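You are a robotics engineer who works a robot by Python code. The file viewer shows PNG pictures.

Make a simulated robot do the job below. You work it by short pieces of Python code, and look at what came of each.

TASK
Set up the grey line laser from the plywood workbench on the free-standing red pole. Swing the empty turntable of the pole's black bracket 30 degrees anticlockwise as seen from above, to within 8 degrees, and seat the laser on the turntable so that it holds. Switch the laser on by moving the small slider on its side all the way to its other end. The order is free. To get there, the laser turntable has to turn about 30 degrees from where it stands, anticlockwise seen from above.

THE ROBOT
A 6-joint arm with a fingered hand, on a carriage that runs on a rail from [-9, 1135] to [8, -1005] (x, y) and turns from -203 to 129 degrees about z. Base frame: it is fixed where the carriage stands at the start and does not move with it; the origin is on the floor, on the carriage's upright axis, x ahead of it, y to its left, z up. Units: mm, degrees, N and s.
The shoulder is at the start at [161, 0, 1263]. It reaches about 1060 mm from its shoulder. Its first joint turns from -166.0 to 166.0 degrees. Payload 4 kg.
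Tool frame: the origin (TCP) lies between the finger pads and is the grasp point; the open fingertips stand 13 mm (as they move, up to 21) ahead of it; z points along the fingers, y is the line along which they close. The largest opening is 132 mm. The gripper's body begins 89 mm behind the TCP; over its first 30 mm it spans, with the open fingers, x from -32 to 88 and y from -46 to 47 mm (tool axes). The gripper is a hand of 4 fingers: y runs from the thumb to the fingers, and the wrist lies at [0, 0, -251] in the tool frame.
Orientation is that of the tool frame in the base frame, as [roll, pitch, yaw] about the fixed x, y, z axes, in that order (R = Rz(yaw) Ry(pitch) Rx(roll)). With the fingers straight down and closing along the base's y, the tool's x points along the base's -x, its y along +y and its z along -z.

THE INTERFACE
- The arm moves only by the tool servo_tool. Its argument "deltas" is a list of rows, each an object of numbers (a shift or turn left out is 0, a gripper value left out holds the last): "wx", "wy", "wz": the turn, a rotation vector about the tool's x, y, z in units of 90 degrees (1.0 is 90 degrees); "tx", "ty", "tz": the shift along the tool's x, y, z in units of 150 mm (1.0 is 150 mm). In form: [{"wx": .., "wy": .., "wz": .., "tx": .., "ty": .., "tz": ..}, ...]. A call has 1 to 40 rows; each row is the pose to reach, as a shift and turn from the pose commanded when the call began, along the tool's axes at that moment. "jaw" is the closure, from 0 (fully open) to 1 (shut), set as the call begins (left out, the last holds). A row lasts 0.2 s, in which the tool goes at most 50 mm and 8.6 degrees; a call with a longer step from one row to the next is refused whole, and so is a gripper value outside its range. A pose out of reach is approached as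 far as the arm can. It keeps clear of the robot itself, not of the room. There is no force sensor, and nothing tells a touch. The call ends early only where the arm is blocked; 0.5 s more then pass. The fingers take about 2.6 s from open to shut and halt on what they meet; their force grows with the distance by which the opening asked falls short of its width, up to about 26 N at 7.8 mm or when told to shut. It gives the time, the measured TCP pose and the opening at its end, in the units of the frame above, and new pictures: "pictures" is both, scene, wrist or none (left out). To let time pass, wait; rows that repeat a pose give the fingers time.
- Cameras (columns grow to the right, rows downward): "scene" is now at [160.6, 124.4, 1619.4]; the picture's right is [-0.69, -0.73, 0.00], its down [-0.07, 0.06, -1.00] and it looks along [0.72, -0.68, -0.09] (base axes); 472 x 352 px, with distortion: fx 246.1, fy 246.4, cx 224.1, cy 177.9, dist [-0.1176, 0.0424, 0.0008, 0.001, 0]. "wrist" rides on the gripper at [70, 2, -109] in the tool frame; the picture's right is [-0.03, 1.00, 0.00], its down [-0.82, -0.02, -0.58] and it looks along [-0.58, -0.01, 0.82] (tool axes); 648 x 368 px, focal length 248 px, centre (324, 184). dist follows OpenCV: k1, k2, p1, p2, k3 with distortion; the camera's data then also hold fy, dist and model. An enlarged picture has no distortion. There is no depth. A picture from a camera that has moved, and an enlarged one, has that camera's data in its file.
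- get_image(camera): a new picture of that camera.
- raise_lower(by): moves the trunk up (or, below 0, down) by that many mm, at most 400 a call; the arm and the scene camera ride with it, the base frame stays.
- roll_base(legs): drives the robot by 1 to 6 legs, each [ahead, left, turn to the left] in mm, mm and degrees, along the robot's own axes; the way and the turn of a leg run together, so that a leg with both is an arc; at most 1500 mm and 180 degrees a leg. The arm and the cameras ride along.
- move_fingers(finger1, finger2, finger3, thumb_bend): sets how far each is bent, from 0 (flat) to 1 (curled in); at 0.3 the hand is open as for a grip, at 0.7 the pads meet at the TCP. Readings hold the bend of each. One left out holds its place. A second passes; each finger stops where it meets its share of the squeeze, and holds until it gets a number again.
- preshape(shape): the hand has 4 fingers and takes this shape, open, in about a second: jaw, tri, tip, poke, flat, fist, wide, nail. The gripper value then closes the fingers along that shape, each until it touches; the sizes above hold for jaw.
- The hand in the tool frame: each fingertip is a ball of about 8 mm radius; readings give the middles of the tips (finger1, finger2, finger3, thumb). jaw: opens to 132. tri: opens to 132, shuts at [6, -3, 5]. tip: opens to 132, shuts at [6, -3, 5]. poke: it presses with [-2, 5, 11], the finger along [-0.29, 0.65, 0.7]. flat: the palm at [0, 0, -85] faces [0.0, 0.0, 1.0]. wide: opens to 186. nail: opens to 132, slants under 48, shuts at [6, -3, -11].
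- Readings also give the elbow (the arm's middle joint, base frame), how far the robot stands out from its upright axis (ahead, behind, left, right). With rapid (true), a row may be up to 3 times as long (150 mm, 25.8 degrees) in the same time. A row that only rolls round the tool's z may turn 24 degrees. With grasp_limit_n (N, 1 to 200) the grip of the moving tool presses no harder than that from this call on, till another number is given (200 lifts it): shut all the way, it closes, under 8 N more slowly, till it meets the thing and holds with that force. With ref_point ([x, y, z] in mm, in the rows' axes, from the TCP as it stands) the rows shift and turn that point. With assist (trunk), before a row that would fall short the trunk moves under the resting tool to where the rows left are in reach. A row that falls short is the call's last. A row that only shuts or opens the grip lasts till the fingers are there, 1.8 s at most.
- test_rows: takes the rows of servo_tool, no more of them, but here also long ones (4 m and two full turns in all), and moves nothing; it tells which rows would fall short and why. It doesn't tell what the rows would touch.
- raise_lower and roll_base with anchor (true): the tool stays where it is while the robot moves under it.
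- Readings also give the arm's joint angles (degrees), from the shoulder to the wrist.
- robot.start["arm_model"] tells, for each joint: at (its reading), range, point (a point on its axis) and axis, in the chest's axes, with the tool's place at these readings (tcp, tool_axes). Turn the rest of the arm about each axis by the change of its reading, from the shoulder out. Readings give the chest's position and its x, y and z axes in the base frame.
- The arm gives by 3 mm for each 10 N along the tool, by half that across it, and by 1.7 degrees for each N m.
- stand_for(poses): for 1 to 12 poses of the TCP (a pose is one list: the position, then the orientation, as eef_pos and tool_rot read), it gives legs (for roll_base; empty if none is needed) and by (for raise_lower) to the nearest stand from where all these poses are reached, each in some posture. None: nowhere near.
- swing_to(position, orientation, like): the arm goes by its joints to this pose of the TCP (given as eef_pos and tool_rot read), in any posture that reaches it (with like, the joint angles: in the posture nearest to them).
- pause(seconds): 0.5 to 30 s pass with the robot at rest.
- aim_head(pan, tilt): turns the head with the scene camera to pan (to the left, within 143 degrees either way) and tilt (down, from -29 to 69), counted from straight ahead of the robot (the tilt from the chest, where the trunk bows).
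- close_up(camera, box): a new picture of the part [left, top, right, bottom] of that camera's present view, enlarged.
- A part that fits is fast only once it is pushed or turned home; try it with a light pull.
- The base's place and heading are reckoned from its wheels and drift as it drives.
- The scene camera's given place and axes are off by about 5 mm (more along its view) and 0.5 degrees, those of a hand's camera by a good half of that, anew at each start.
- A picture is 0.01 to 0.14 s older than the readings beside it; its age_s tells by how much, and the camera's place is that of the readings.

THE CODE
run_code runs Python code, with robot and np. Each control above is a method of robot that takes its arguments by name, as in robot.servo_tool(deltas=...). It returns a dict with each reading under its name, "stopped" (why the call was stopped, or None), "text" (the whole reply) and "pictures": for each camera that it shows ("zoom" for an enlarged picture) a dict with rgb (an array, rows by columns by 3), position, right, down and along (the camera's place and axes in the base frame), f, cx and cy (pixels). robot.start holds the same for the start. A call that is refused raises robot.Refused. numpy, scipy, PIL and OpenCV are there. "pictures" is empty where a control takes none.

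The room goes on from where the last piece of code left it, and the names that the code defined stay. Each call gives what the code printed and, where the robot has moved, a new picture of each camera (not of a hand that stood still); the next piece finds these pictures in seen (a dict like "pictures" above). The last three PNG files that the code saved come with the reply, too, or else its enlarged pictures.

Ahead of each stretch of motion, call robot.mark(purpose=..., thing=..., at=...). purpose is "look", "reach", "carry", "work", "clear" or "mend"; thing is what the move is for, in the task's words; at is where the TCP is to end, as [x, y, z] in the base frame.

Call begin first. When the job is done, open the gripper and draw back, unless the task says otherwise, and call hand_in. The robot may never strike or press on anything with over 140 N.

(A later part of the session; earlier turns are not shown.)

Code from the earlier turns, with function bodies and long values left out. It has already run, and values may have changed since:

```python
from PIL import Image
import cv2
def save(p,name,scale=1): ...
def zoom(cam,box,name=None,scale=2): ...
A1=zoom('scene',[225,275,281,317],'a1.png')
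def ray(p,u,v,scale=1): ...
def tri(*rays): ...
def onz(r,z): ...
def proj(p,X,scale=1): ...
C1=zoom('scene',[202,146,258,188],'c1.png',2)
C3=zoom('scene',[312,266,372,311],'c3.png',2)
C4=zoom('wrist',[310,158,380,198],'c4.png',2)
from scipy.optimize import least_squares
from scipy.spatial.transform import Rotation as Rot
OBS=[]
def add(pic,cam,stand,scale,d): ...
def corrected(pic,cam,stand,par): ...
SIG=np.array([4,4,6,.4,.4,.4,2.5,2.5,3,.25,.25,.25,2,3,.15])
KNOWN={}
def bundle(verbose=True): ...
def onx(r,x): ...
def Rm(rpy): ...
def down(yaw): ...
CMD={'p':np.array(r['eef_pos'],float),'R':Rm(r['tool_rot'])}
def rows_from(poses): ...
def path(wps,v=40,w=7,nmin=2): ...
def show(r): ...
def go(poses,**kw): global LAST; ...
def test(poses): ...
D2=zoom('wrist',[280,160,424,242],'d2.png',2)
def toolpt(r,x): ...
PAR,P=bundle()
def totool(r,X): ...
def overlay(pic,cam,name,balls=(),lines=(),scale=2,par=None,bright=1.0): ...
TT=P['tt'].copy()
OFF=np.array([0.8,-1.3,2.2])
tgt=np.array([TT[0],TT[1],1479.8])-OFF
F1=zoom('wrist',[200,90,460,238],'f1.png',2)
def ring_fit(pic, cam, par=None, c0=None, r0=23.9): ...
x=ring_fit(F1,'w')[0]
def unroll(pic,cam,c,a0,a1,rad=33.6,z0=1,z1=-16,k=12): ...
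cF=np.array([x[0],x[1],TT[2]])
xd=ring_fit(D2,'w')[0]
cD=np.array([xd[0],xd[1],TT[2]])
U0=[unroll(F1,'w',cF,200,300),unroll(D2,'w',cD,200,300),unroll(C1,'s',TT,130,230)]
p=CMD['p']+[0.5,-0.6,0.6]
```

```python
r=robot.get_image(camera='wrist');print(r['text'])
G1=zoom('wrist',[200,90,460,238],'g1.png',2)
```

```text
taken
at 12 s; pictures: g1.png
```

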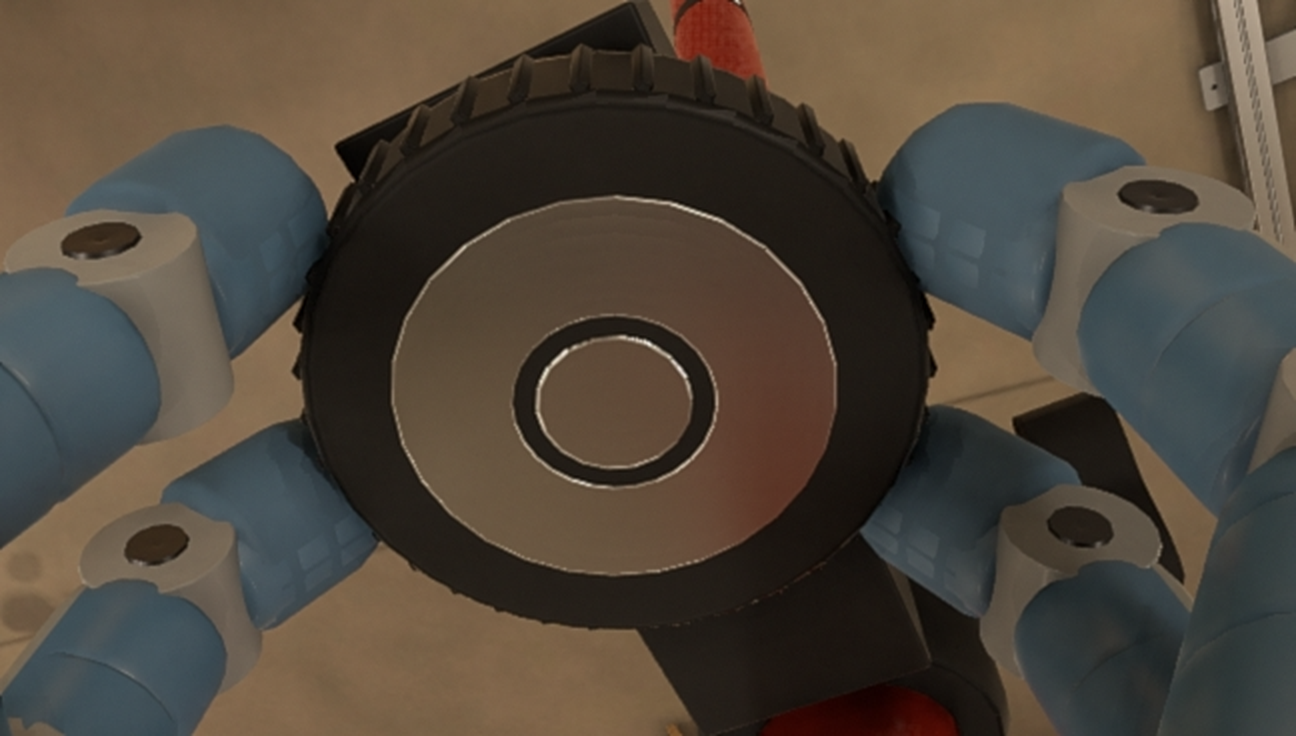

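```python
r=go(path([(CMD['p'],down(277.3))],w=4))
H1=zoom('wrist',[200,90,460,238],'h1.png',2)
H2=zoom('scene',[190,245,270,305],'h2.png',2)
xh=ring_fit(H1,'w')[0];cH=np.array([xh[0],xh[1],TT[2]]);print(xh,totool(LAST,cH))
xg=ring_fit(G1,'w')[0];cG=np.array([xg[0],xg[1],TT[2]])
Image.fromarray(np.vstack([unroll(F1,'w',cF,200,300,z0=3),unroll(G1,'w',cG,200,300,z0=3),unroll(H1,'w',cH,230,330,z0=3)])).save('u.png')
```

```text
{'clock': 14.2, 'eef_pos': [643.6, -251.5, 1476.7], 'tool_rot': [180.0, -0.2, -82.9], 'opening': 51.7, 'bend': [0.54, 0.54, 0.55, 0.54], 'fingertips': [[18.2, 33.9, 4.0], [-18.3, 33.9, 5.2], [-18.0, -33.3, 5.1], [19.0, -32.6, 5.7]], 'joint angles': [-16.9, 12.2, 0.0, 74.8, -0.1, 93.1, -170.1], 'trunk travel left (down, up)': [-577.0, 51.0], 'stopped': None}
cmd [ 643.1 -251.5 1478.2] [180.    0.  -82.7]
[ 642.5 -251.6   23.6] [ 0.   1.1 -5.6]
at 14 s; pictures: scene, wrist, h1.png, h2.png, u.png
```

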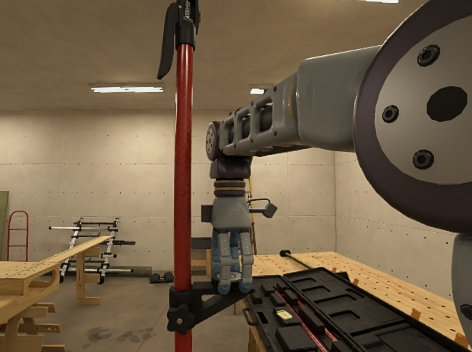

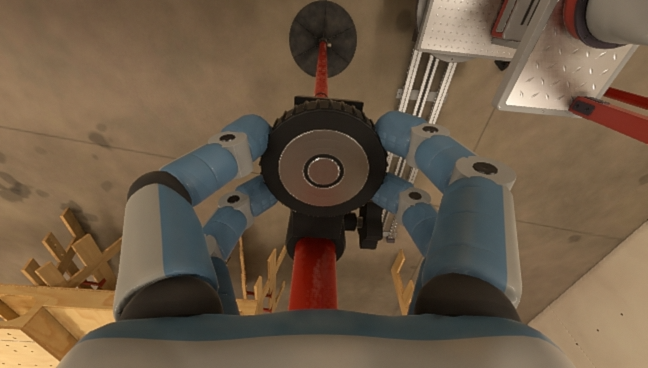

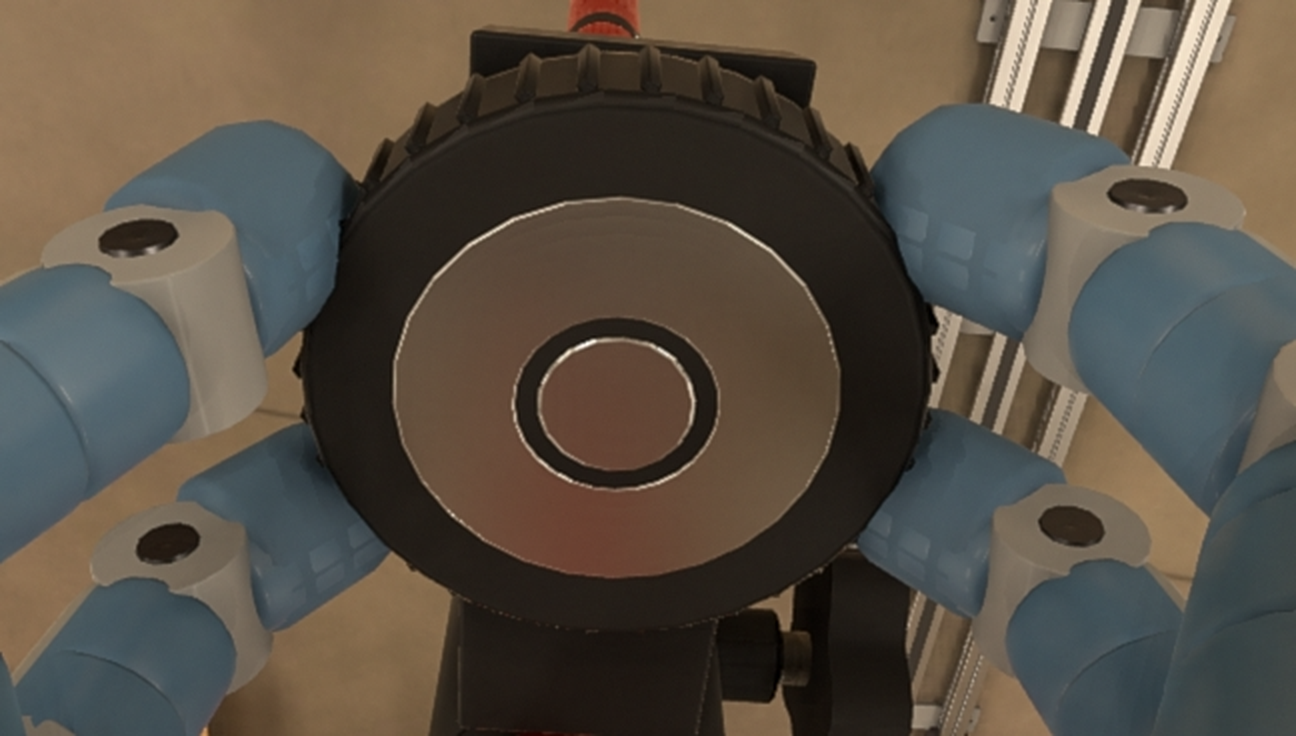

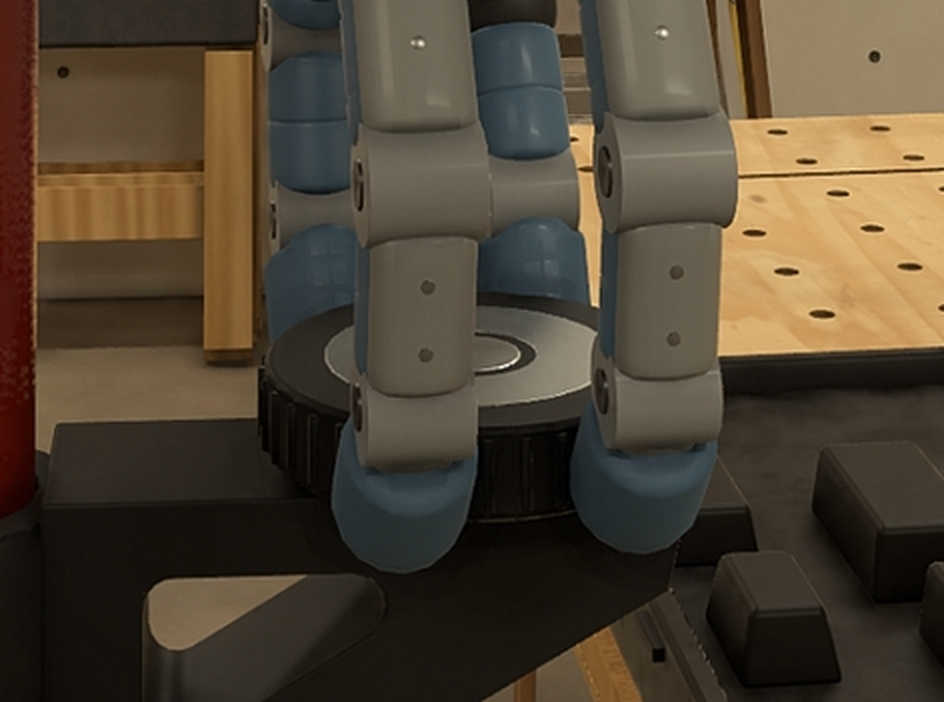

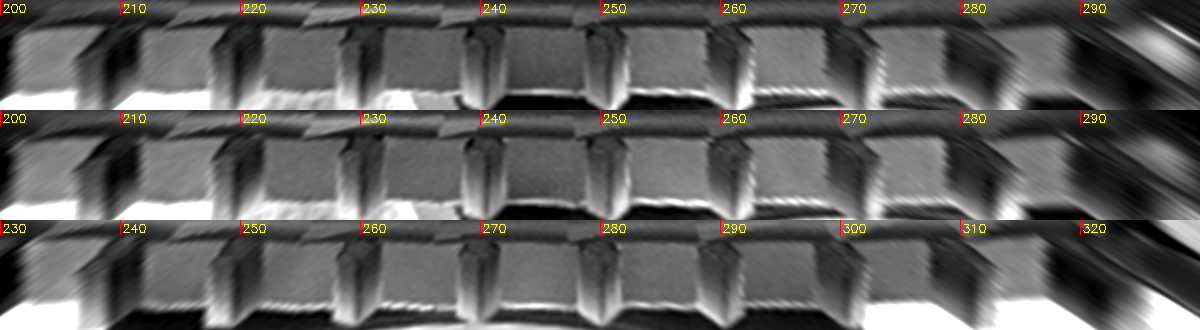

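```python
robot.mark(purpose='clear',thing="turntable of the pole's black bracket",at=[648,-300,1505])
hold=[(CMD['p'].copy(),CMD['R'])]*2
p1=path([([645,-268,1500],down(277)),([660,-360,1490],down(265)),([740,-570,1260],down(200)),([762,-636,1130],down(180))])
test(hold+p1)
for p_,R_ in p1: print(p_,round(R_.as_euler('xyz',degrees=True)[2]%360))
```

```text
23 every row is in reach
fingertips at the last pose, as now bent (base frame): [[745.0, -602.0, 1125.0], [781.0, -602.0, 1125.0], [781.0, -669.0, 1125.0], [744.0, -669.0, 1125.0]]
[ 643.3 -253.7 1482.6] 277
[ 644.1 -261.  1495.3] 277
[ 646.1 -276.5 1499.8] 277
[ 650.3 -306.2 1497.6] 273
[ 657.1 -346.1 1492.5] 267
[ 664.3 -377.  1485.2] 262
[ 672.2 -404.1 1472.4] 255
[ 680.7 -429.  1454.5] 248
[ 689.6 -452.2 1432.3] 241
[ 698.8 -473.9 1406.7] 234
[ 708.  -494.5 1378.5] 227
[ 716.9 -514.3 1348.7] 219
[ 725.5 -533.5 1318. ] 212
[ 733.4 -552.5 1287.3] 206
[ 740.6 -571.6 1257.5] 200
[ 747.  -590.2 1226.2] 194
[ 752.7 -607.1 1193.4] 189
[ 756.9 -620.  1166.1] 185
[ 759.8 -628.9 1146.1] 182
[ 761.4 -634.2 1134. ] 181
[ 762. -636. 1130.] 180
at 14 s; pictures: scene, wrist
```

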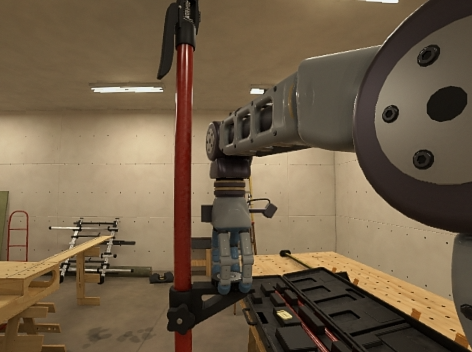

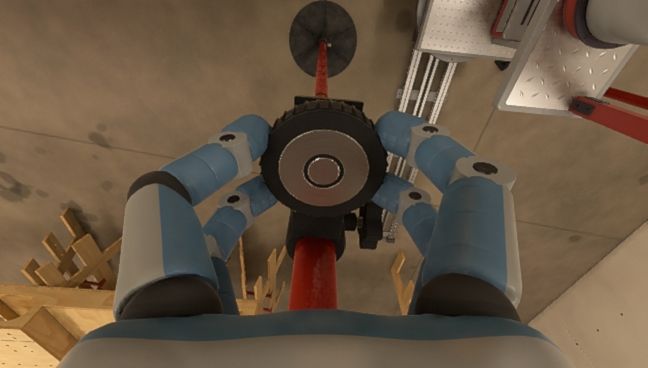

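```python
r=go(hold[:1],jaw=0.38)
if r['opening']>74:
    robot.mark(purpose='reach',thing='slider of the grey line laser',at=[762,-640,1042])
    r=go(p1,jaw=0.0)
    r=robot.aim_head(pan=-22,tilt=36)
    I1=zoom('wrist',[250,60,420,200],'i1.png',2)
    I2=zoom('scene',[200,130,330,250],'i2.png',2)
```

```text
{'clock': 15.6, 'eef_pos': [645.0, -251.4, 1476.2], 'tool_rot': [-180.0, -0.1, -82.8], 'opening': 81.3, 'bend': [0.45, 0.45, 0.45, 0.46], 'fingertips': [[18.6, 49.3, 5.3], [-18.4, 48.1, 4.8], [-18.2, -48.3, 4.8], [17.5, -49.1, 5.6]], 'joint angles': [-16.9, 12.3, 0.0, 74.7, -0.1, 93.1, -170.3], 'trunk travel left (down, up)': [-577.0, 51.0], 'stopped': None}
cmd [ 643.1 -251.5 1478.2] [180.    0.  -82.7]
{'clock': 20.3, 'eef_pos': [763.3, -637.2, 1128.1], 'tool_rot': [179.8, -0.2, -179.9], 'opening': 132.1, 'bend': [0.3, 0.3, 0.3, 0.3], 'fingertips': [[18.0, 73.5, 6.3], [-18.3, 73.8, 5.8], [-17.8, -73.9, 4.9], [18.0, -73.9, 6.3]], 'joint angles': [21.9, 41.4, 0.0, 82.1, 0.2, 56.8, -112.0], 'trunk travel left (down, up)': [-577.0, 51.0], 'stopped': None}
cmd [ 762. -636. 1130.] [ 180.    0. -180.]
at 22 s; pictures: scene, wrist, i1.png, i2.png
```

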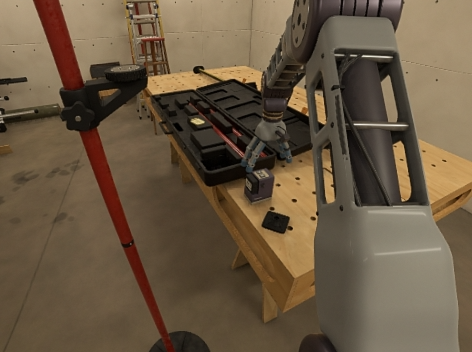

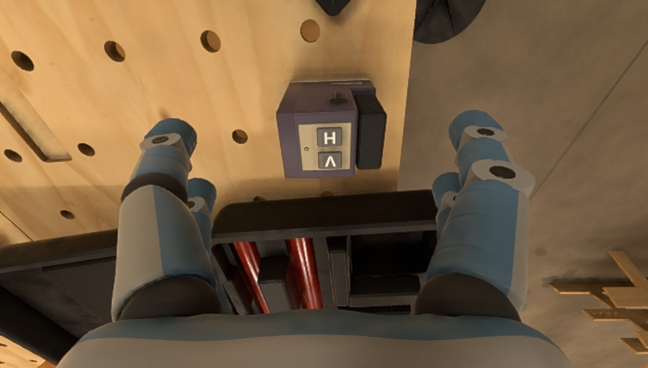

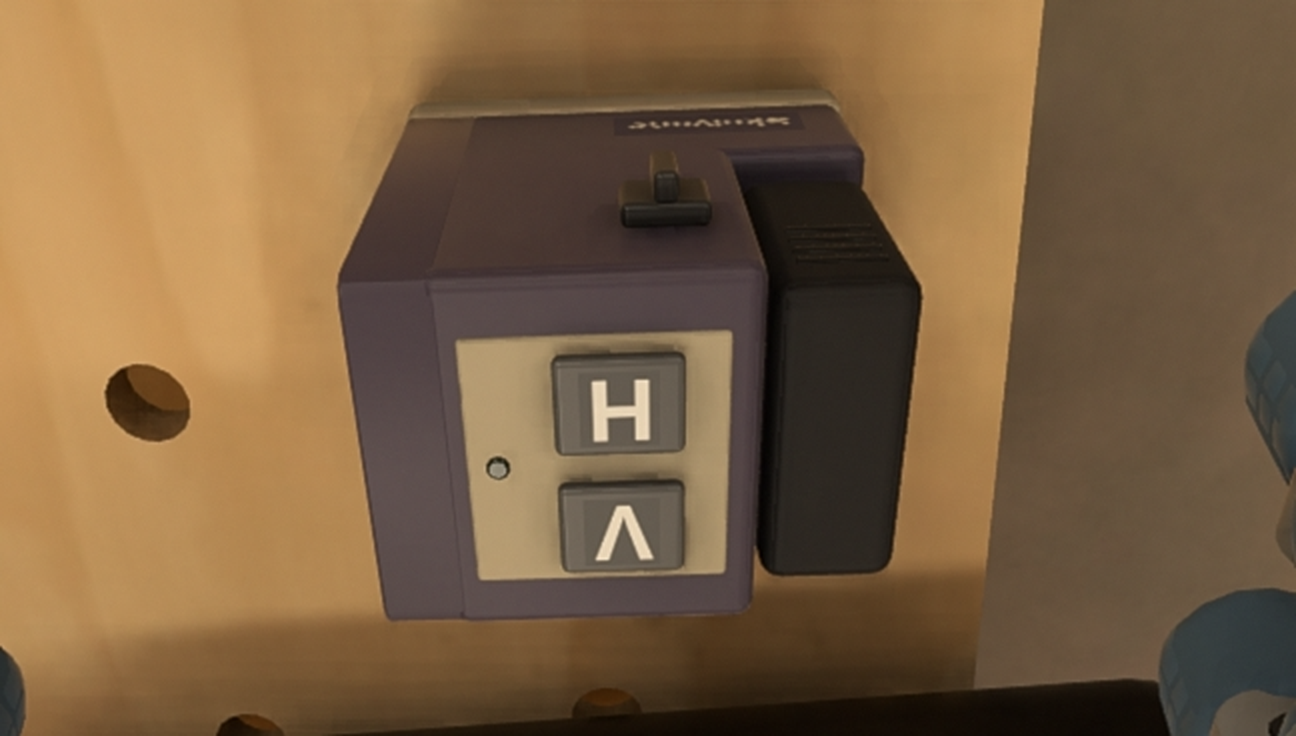

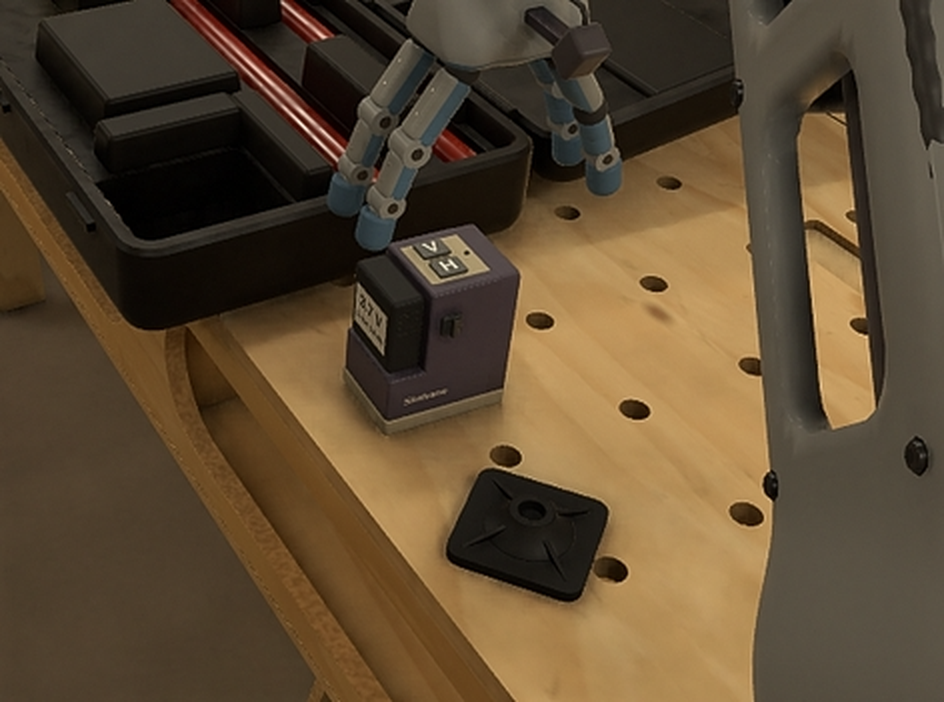

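```python
J1=zoom('scene',[236,160,288,210],'j1.png',2)
J2=zoom('wrist',[290,74,390,130],'j2.png',2)
J3=zoom('scene',[98,54,154,96],'j3.png',2)
RI=LAST
```

```text
at 22 s; pictures: j1.png, j2.png, j3.png
```

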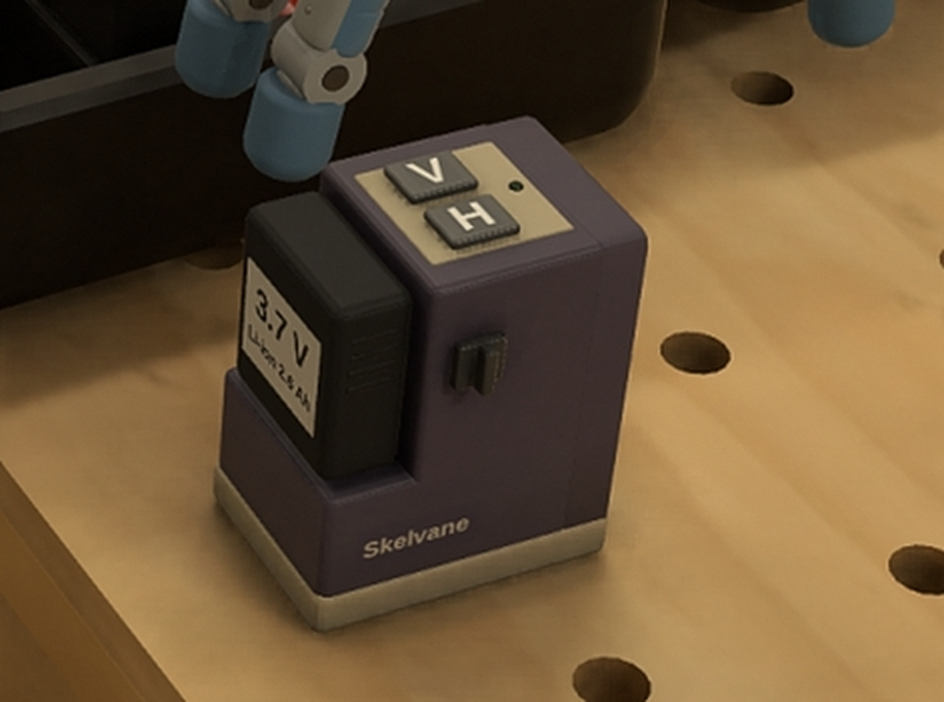

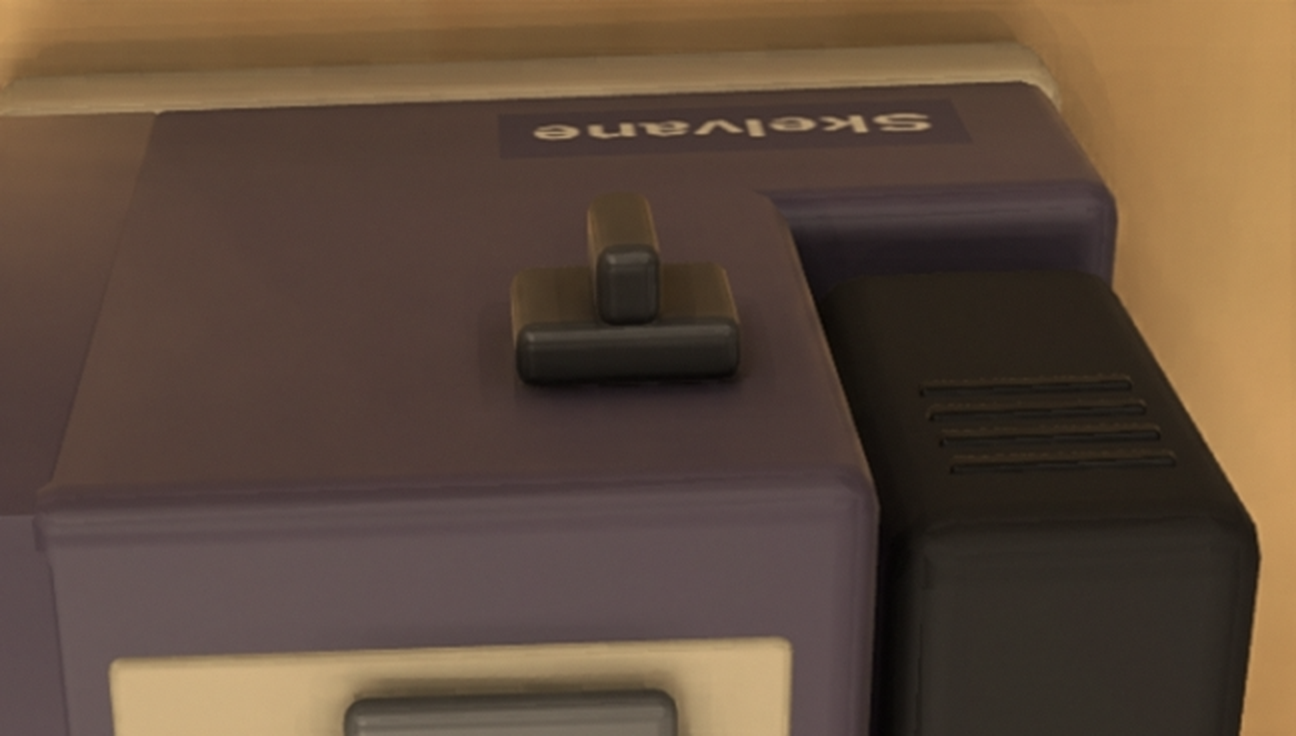

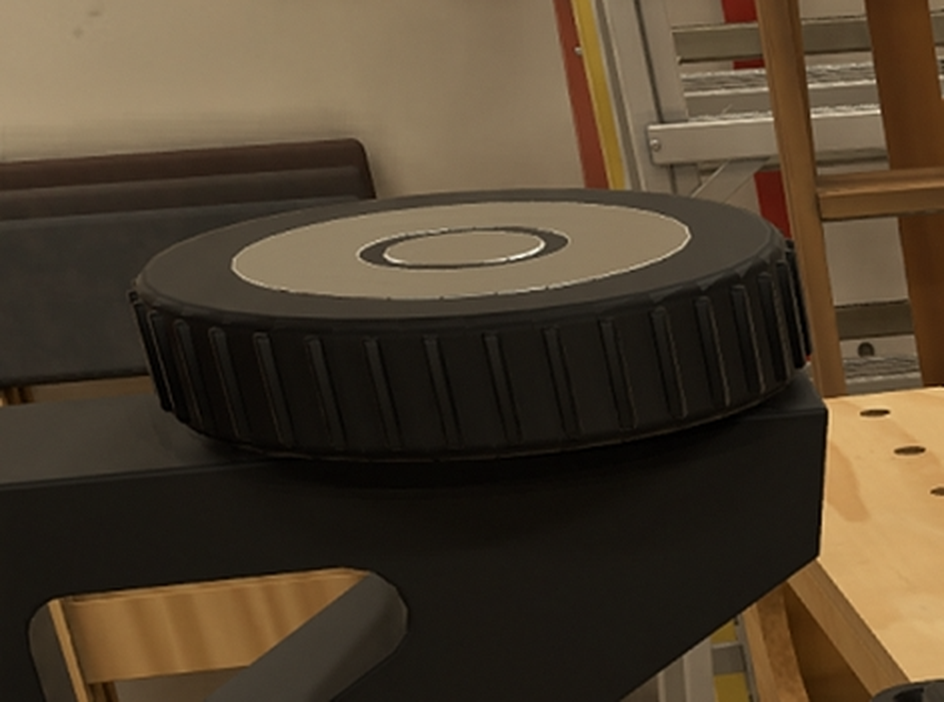

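```python
add(I1,'w',1,2,{'led':(498,468),'H':(620,410),'V':(624,533),'panel back near':(733,330),'panel front near':(455,339),'panel front far':(479,581),'panel back far':(726,573),'seam base':(472,117),'hole3':(148,402)})
add(J1,'s',1,2,{'led':(516,186),'H':(472,216),'V':(427,171),'panel back near':(432,265),'panel front near':(575,229),'panel front far':(491,141),'panel back far':(353,175),'seam base':(562,531),'hole3':(696,353),'hole1':(612,683)})
add(C3,'s',1,2,{'seam base':(603,591),'hole3':(772,394)});add(C4,'w',1,2,{'hole3':(64,392)})
add(J3,'s',1,2,{'tt':(464,247)})
def bundle2():
    names=sorted({o[0] for o in OBS if o[0] not in KNOWN and sum(1 for p in OBS if p[0]==o[0])>1})
    X0=[tri(*[ray(o[1],o[4],o[5],o[6]) for o in OBS if o[0]==n])[0] for n in names]
    use=[o for o in OBS if o[0] in names or o[0] in KNOWN]
    key=lambda pic:tuple(np.round(np.r_[pic['position'],pic['along']],3))
    keys=sorted({key(o[1]) for o in use});nk=len(keys)
    SN=np.tile([0.9,0.9,0.9,.1,.1,.1],nk)
    def cam(pic,c,st,x):
        q=corrected(pic,c,st,x[:15]);k=keys.index(key(pic));n=x[15+6*k:21+6*k];Q=Rot.from_rotvec(np.radians(n[3:]))
        q.update(position=q['position']+n[:3],right=Q.apply(q['right']),down=Q.apply(q['down']),along=Q.apply(q['along']));return q
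    def res(x):
        Pn=dict(zip(names,x[15+6*nk:].reshape(-1,3)));Pn.update(KNOWN);out=list(x[:15]/SIG)+list(x[15:15+6*nk]/SN);cache={}
        for n,pic,c,st,u,v,sc in use:
            if id(pic) not in cache: cache[id(pic)]=cam(pic,c,st,x)
            q=cache[id(pic)];e=(proj(q,Pn[n],sc)-[u,v])/(6 if n in KNOWN else 1.5);out+=list(e)
        return np.array(out)
    s=least_squares(res,np.r_[PAR,np.zeros(6*nk),np.ravel(X0)],loss='soft_l1',f_scale=2,x_scale='jac')
    e=np.linalg.norm(s.fun[15+6*nk:].reshape(-1,2),axis=1)*1.5
    print('par',np.round(s.x[:15],2).tolist(),'rms px',np.sqrt(np.mean(e**2)),[(use[i][0],use[i][2],use[i][3],round(e[i],1)) for i in np.argsort(-e)[:4]])
    Pn=dict(zip(names,s.x[15+6*nk:].reshape(-1,3)))
    return s.x[:15],Pn,(lambda pic,c,st=1:cam(pic,c,st,s.x))
PAR2,P2,CAM=bundle2()
for n in P2:print(n,P2[n])
```

```text
par [3.13, 0.0, 0.65, -0.34, 0.23, 0.16, 1.6, 2.68, -4.83, -0.21, -0.08, 0.01, 0.94, 0.39, 0.01] rms px 0.9762421278859381 [('V', 's', 0, np.float64(2.5)), ('seam base', 's', 1, np.float64(2.4)), ('br tip near low', 's', 0, np.float64(2.2)), ('V', 's', 1, np.float64(2.0))]
H [ 775.5 -630.9 1066. ]
V [ 797.1 -630.6 1065.5]
base top back near [ 755.  -584.7  970.1]
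base top front near [ 757.4 -671.9  966.9]
br root far [ 660.  -182.6 1465.4]
br root near [ 625.1 -183.2 1465. ]
br tip far [ 661.2 -284.4 1465.1]
br tip near [ 625.8 -284.9 1465.2]
br tip near low [ 626.1 -281.3 1449.8]
hole1 [ 712.  -648.3  955.1]
hole2 [ 718.8 -750.2  954.4]
hole3 [ 821.2 -741.4  956.9]
knob [ 586.9 -164.9 1426.3]
led [ 786.2 -650.  1063.1]
panel back far [ 806.3 -613.8 1063. ]
panel back near [ 765.  -614.3 1062.4]
panel front far [ 806.7 -654.5 1062.9]
panel front near [ 765.4 -654.9 1062.4]
seam base [ 756.1 -658.2  968.8]
tt [ 643.2 -251.4 1481.2]
at 22 s; pictures: none, as the robot has not moved
```

```python
LO=np.mean([P2[k] for k in('panel back near','panel back far','panel front near','panel front far')],0);LY=0.65
RL=Rot.from_euler('z',LY,degrees=True)
loc=lambda X:RL.inv().apply(np.asarray(X)-LO);glob=lambda x:RL.apply(x)+LO
def hit(q,uv,axis,val,sc=2):
    o,d=ray(q,*uv,sc);o=loc(o);d=RL.inv().apply(d);return o+d*(val-o[axis])/d[axis]
i1=CAM(I1,'w');j1=CAM(J1,'s');j2=CAM(J2,'w');c3=CAM(C3,'s');c4=CAM(C4,'w');a1=CAM(A1,'s',0)
print('LO',LO)
for uv in[(340,285),(766,272),(386,618),(751,608),(550,268),(550,615)]:print('top',uv,hit(i1,uv,2,-1))
print('seam base',loc(P2['seam base']))
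def T(*a): 
    X,e=tri(*[ray(q,*uv,2) for q,uv in a]);return loc(X),np.round(e,1)
print('rib top outer',T((j2,(627,250)),(c3,(524,351)),(j1,(494,344)),(a1,(523,319))))
print('rib bottom outer',T((j2,(619,195)),(c3,(516,405)),(j1,(487,393)),(a1,(523,365))))
print('plate top back outer',T((j2,(736,324)),(c3,(484,340)),(j1,(463,345))))
print('plate top front outer',T((j2,(520,328)),(c3,(543,338)),(j1,(507,336))))
print('battery top back near',T((j2,(1245,522)),(c3,(333,272)),(j1,(341,316))))
print('step back near',T((j2,(1108,190)),(c3,(305,495)),(j1,(330,495))))
for uv in[(481,333),(466,392),(545,330),(464,268),(728,256),(656,590),(650,628),(283,648),(285,605),(413,487)]:print('side',uv,hit(c3,uv,0,-30))
for uv in[(520,385),(738,378)]:print('side j2',uv,hit(j2,uv,0,-30))
for uv in[(920,290),(890,570),(840,574),(840,282)]:print('batt',uv,hit(i1,uv,2,-7))
print('tcp in fit frame vs reading',i1['position']-corrected(I1,'w',1,PAR2)['position'],RI['eef_pos'],CMD['p'])
```

```text
LO [ 785.9 -634.4 1062.7]
top (340, 285) [-29.2 -36.1  -1. ]
top (766, 272) [-28.8  24.9  -1. ]
top (386, 618) [ 28.3 -36.8  -1. ]
top (751, 608) [28.7 24.8 -1. ]
top (550, 268) [-30.5  -5.9  -1. ]
top (550, 615) [28.8 -9.1 -1. ]
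seam base [-30.  -23.4 -93.9]
rib top outer (array([-37.8,  11.7, -17. ]), array([0.8, 0.5, 1.6, 1.3]))
rib bottom outer (array([-38. ,  11.7, -31. ]), array([0.3, 0. , 0.4, 0.4]))
plate top back outer (array([-34. ,  18.2, -16.7]), array([0.1, 0.7, 0.7]))
plate top front outer (array([-33.9,   5.1, -17.5]), array([0.2, 0.5, 0.3]))
battery top back near (array([-24.2,  48. ,  -5.9]), array([0.3, 0.9, 0.7]))
step back near (array([-29.3,  49.1, -60.5]), array([0.6, 1.3, 1.4]))
side (481, 333) [-30.   17.  -18.8]
side (466, 392) [-30.   17.8 -34.8]
side (545, 330) [-30.    2.6 -18.9]
side (464, 268) [-30.   23.7  -1. ]
side (728, 256) [-30.  -35.3  -1.5]
side (656, 590) [-30.  -36.  -94.1]
side (650, 628) [ -30.   -36.6 -105.1]
side (283, 648) [ -30.    48.9 -104.6]
side (285, 605) [-30.   50.2 -92.1]
side (413, 487) [-30.   25.7 -60.5]
side j2 (520, 385) [-30.    4.9 -19.6]
side j2 (738, 378) [-30.   18.5 -19.3]
batt (920, 290) [-23.1  48.7  -7. ]
batt (890, 570) [25.8 49.  -7. ]
batt (840, 574) [26.3 40.5 -7. ]
batt (840, 282) [-24.8  36.7  -7. ]
tcp in fit frame vs reading [ 0.   0.1 -0.1] [763.3, -637.2, 1128.1] [ 762. -636. 1130.]
at 22 s; pictures: none, as the robot has not moved
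```

```python
tgt=glob([-22.7,-7,-19.7])+[-0.6,0.5,0.8]
r=go(path([(tgt,down(180.65))],v=24))
K1=zoom('wrist',[200,60,520,242],'k1.png',2)
K2=zoom('scene',[222,140,302,210],'k2.png',2)
```

```text
{'clock': 23.1, 'eef_pos': [762.8, -641.3, 1043.4], 'tool_rot': [180.0, 0.1, -179.4], 'opening': 132.1, 'bend': [0.3, 0.3, 0.3, 0.3], 'fingertips': [[18.0, 73.5, 6.3], [-18.3, 73.8, 5.8], [-17.8, -73.9, 4.9], [18.0, -73.9, 6.3]], 'joint angles': [22.2, 47.9, 0.0, 84.2, 0.2, 47.7, -112.9], 'trunk travel left (down, up)': [-577.0, 51.0], 'stopped': None}
cmd [ 762.6 -641.2 1043.8] [ 180.     0.  -179.3]
at 23 s; pictures: scene, wrist, k1.png, k2.png
```

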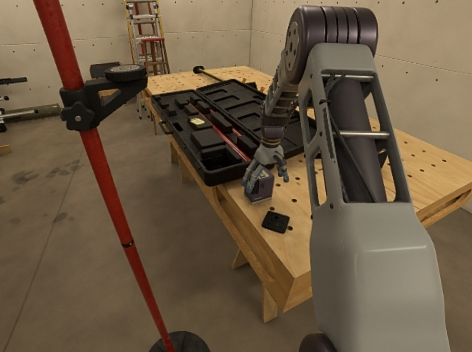

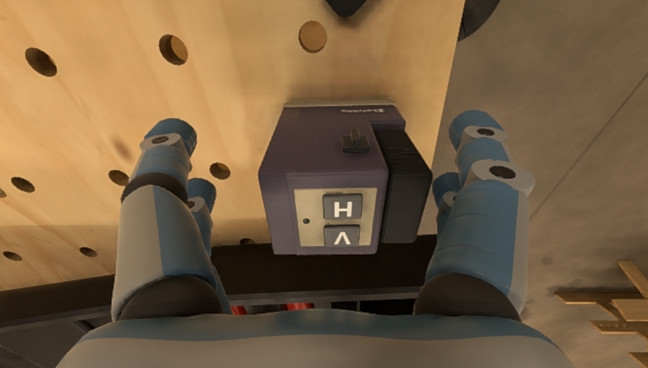

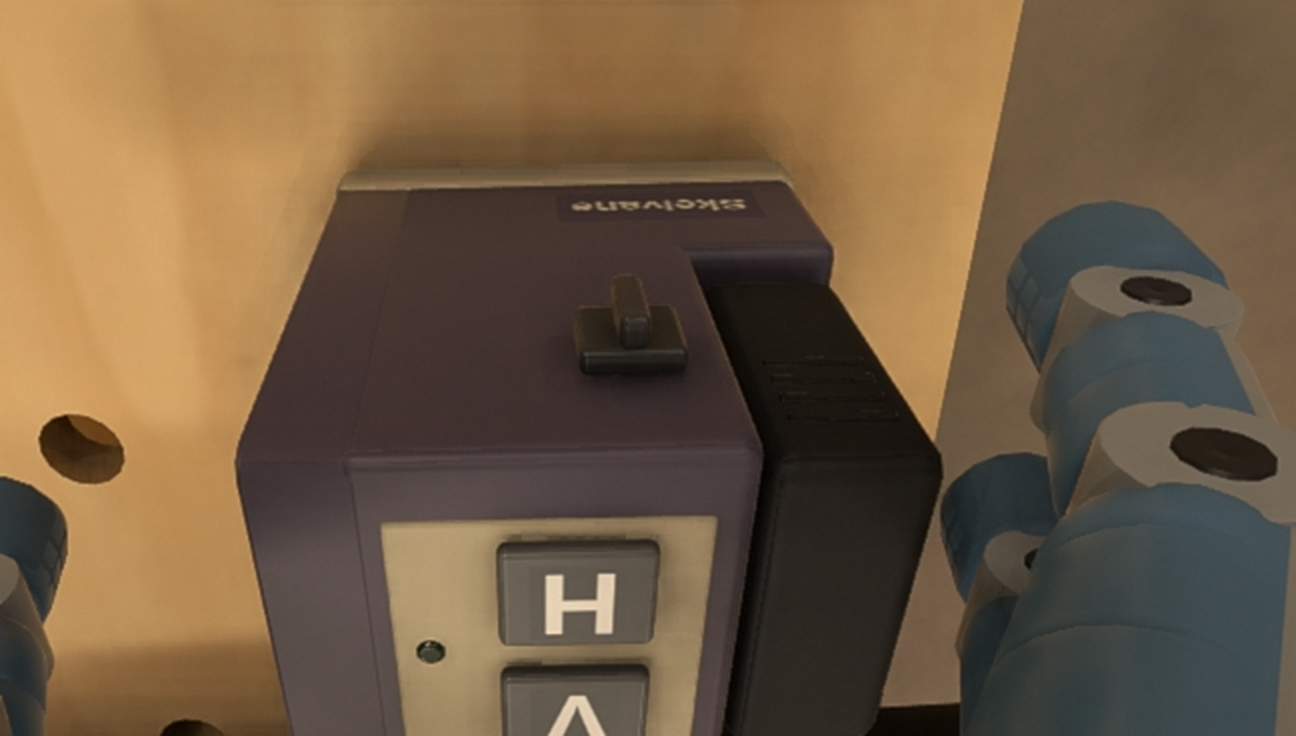

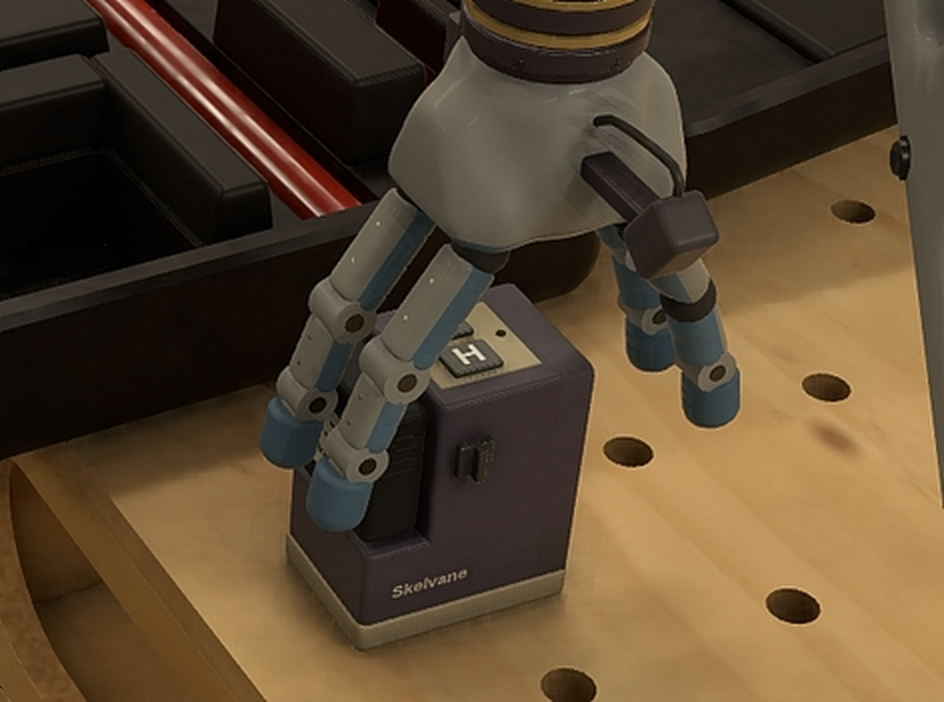

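```python
PAR=PAR2
MODEL={k:loc(P2[k]) for k in P2}
def laser_in_tool(pic,obs,r,sc=2,full=False,x0=None):
    q=corrected(pic,'w',1,PAR)
    def pose(x): return (Rot.from_rotvec(np.radians([x[4],x[5],0])) if full else Rot.identity())*Rot.from_euler('z',x[3],degrees=True),x[:3]
    def res(x):
        R,t=pose(x);return np.concatenate([proj(q,R.apply(MODEL[n])+t,sc)-uv for n,uv in obs.items()])
    x0=np.r_[LO,LY] if x0 is None else np.array(x0,float)
    s=least_squares(res,np.r_[x0,0,0] if full else x0);R,t=pose(s.x)
    print('laser pose',np.round(s.x,2).tolist(),'rms',round(float(np.sqrt(np.mean(s.fun**2))),2))
    print('tcp in laser',R.inv().apply(np.array(r['eef_pos'])-t),'tips',[np.round(R.inv().apply(toolpt(r,f)-t),1).tolist() for f in r['fingertips']])
    return R,t,q
Rk,tk,qk=laser_in_tool(K1,{'panel back near':(718,516),'panel front near':(381,523),'led':(430,651),'H':(580,603),'seam base':(409,190),'hole3':(81,449)},LAST)
def slider_v(q,R,t,uv,u=-34,sc=2):
    o,d=ray(q,*uv,sc);o=R.inv().apply(o-t);d=R.inv().apply(d);return o+d*(u-o[0])/d[0]
print(slider_v(qk,Rk,tk,(579,352)),slider_v(qk,Rk,tk,(688,349)))
```

```text
laser pose [784.47, -634.46, 1062.88, 0.4] rms 0.63
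tcp in laser [-21.7  -6.7 -19.5] tips [[-40.0, 66.7, -25.8], [-3.7, 67.2, -25.2], [-3.7, -80.5, -24.4], [-39.5, -80.7, -25.8]]
[-34.    4.4 -17.7] [-34.   18.2 -17.9]
at 23 s; pictures: none, as the robot has not moved
```

```python
robot.mark(purpose='work',thing='slider of the grey line laser',at=[761.5,-641,1044])
r=go([(CMD['p']+[-1.1,0,0.2],CMD['R'])],pictures='none')
r=robot.move_fingers(finger1=0.51,finger2=0.41,finger3=0.59);LAST=r;show(r)
L1=zoom('wrist',[200,60,520,242],'l1.png',2)
L2=zoom('scene',[222,140,302,210],'l2.png',2)
```

```text
{'clock': 23.9, 'eef_pos': [763.0, -641.3, 1044.0], 'tool_rot': [180.0, 0.1, -179.4], 'opening': 132.1, 'bend': [0.3, 0.3, 0.3, 0.3], 'fingertips': [[18.0, 73.5, 6.3], [-18.3, 73.8, 5.8], [-17.8, -73.9, 4.9], [18.0, -73.9, 6.3]], 'joint angles': [22.3, 47.7, 0.0, 84.6, 0.2, 47.5, -113.0], 'trunk travel left (down, up)': [-577.0, 51.0], 'stopped': None}
cmd [ 761.5 -641.2 1044. ] [ 180.     0.  -179.3]
{'clock': 25.2, 'eef_pos': [763.0, -641.3, 1043.9], 'tool_rot': [180.0, 0.1, -179.4], 'opening': 113.6, 'bend': [0.41, 0.36, 0.47, 0.32], 'fingertips': [[18.0, 55.6, 7.6], [-18.5, 64.3, 5.2], [-18.0, -42.4, 10.8], [17.4, -73.3, 5.2]], 'joint angles': [22.3, 47.7, 0.0, 84.6, 0.2, 47.5, -113.0], 'trunk travel left (down, up)': [-577.0, 51.0], 'stopped': None}
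at 25 s; pictures: scene, wrist, l1.png, l2.png
```

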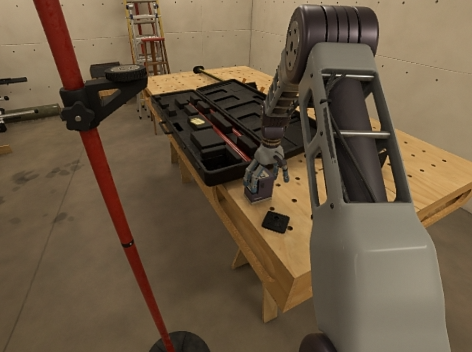

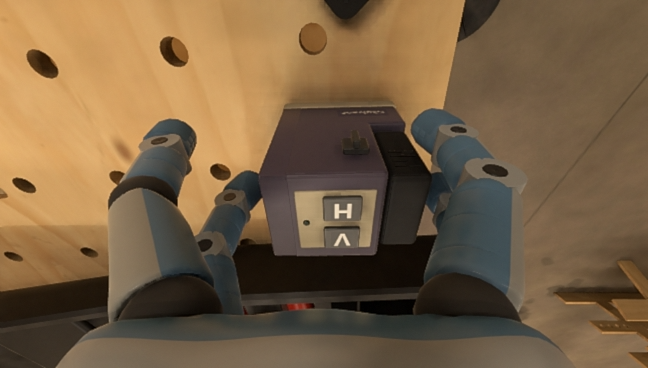

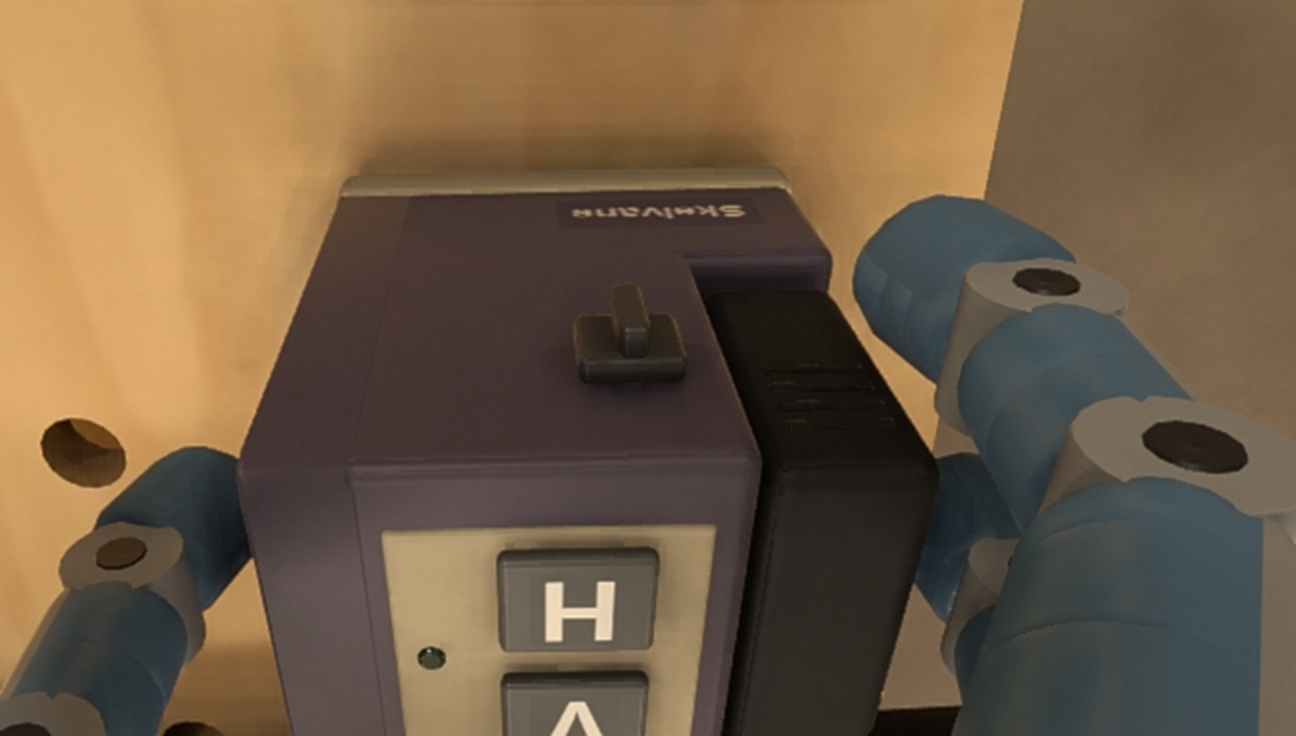

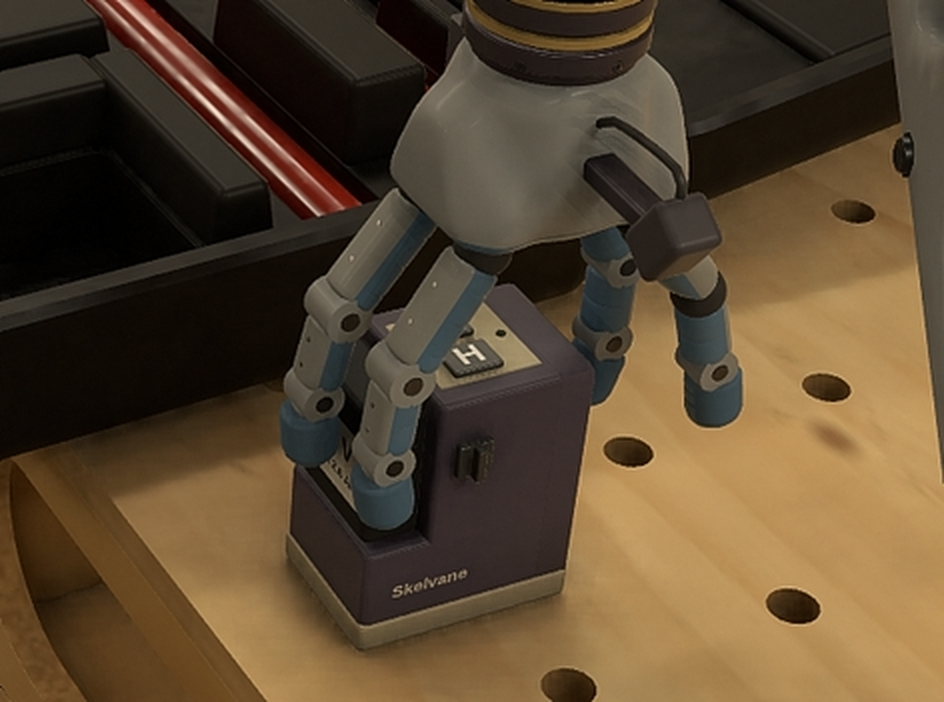

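```python
r=robot.pause(seconds=0.5);LAST=r;show(r)
L1=zoom('wrist',[200,60,520,242],'l1.png',2)
L2=zoom('scene',[222,140,302,210],'l2.png',2)
```

```text
{'clock': 25.7, 'eef_pos': [763.0, -640.8, 1043.6], 'tool_rot': [-179.9, 0.1, -179.3], 'opening': 105.4, 'bend': [0.46, 0.38, 0.51, 0.33], 'fingertips': [[18.5, 46.3, 6.9], [-18.0, 60.9, 4.7], [-18.2, -38.4, 10.3], [17.4, -73.3, 5.2]], 'joint angles': [22.2, 47.7, 0.0, 84.6, 0.1, 47.5, -113.0], 'trunk travel left (down, up)': [-577.0, 51.0], 'stopped': None}
at 26 s; pictures: scene, wrist, l1.png, l2.png
```

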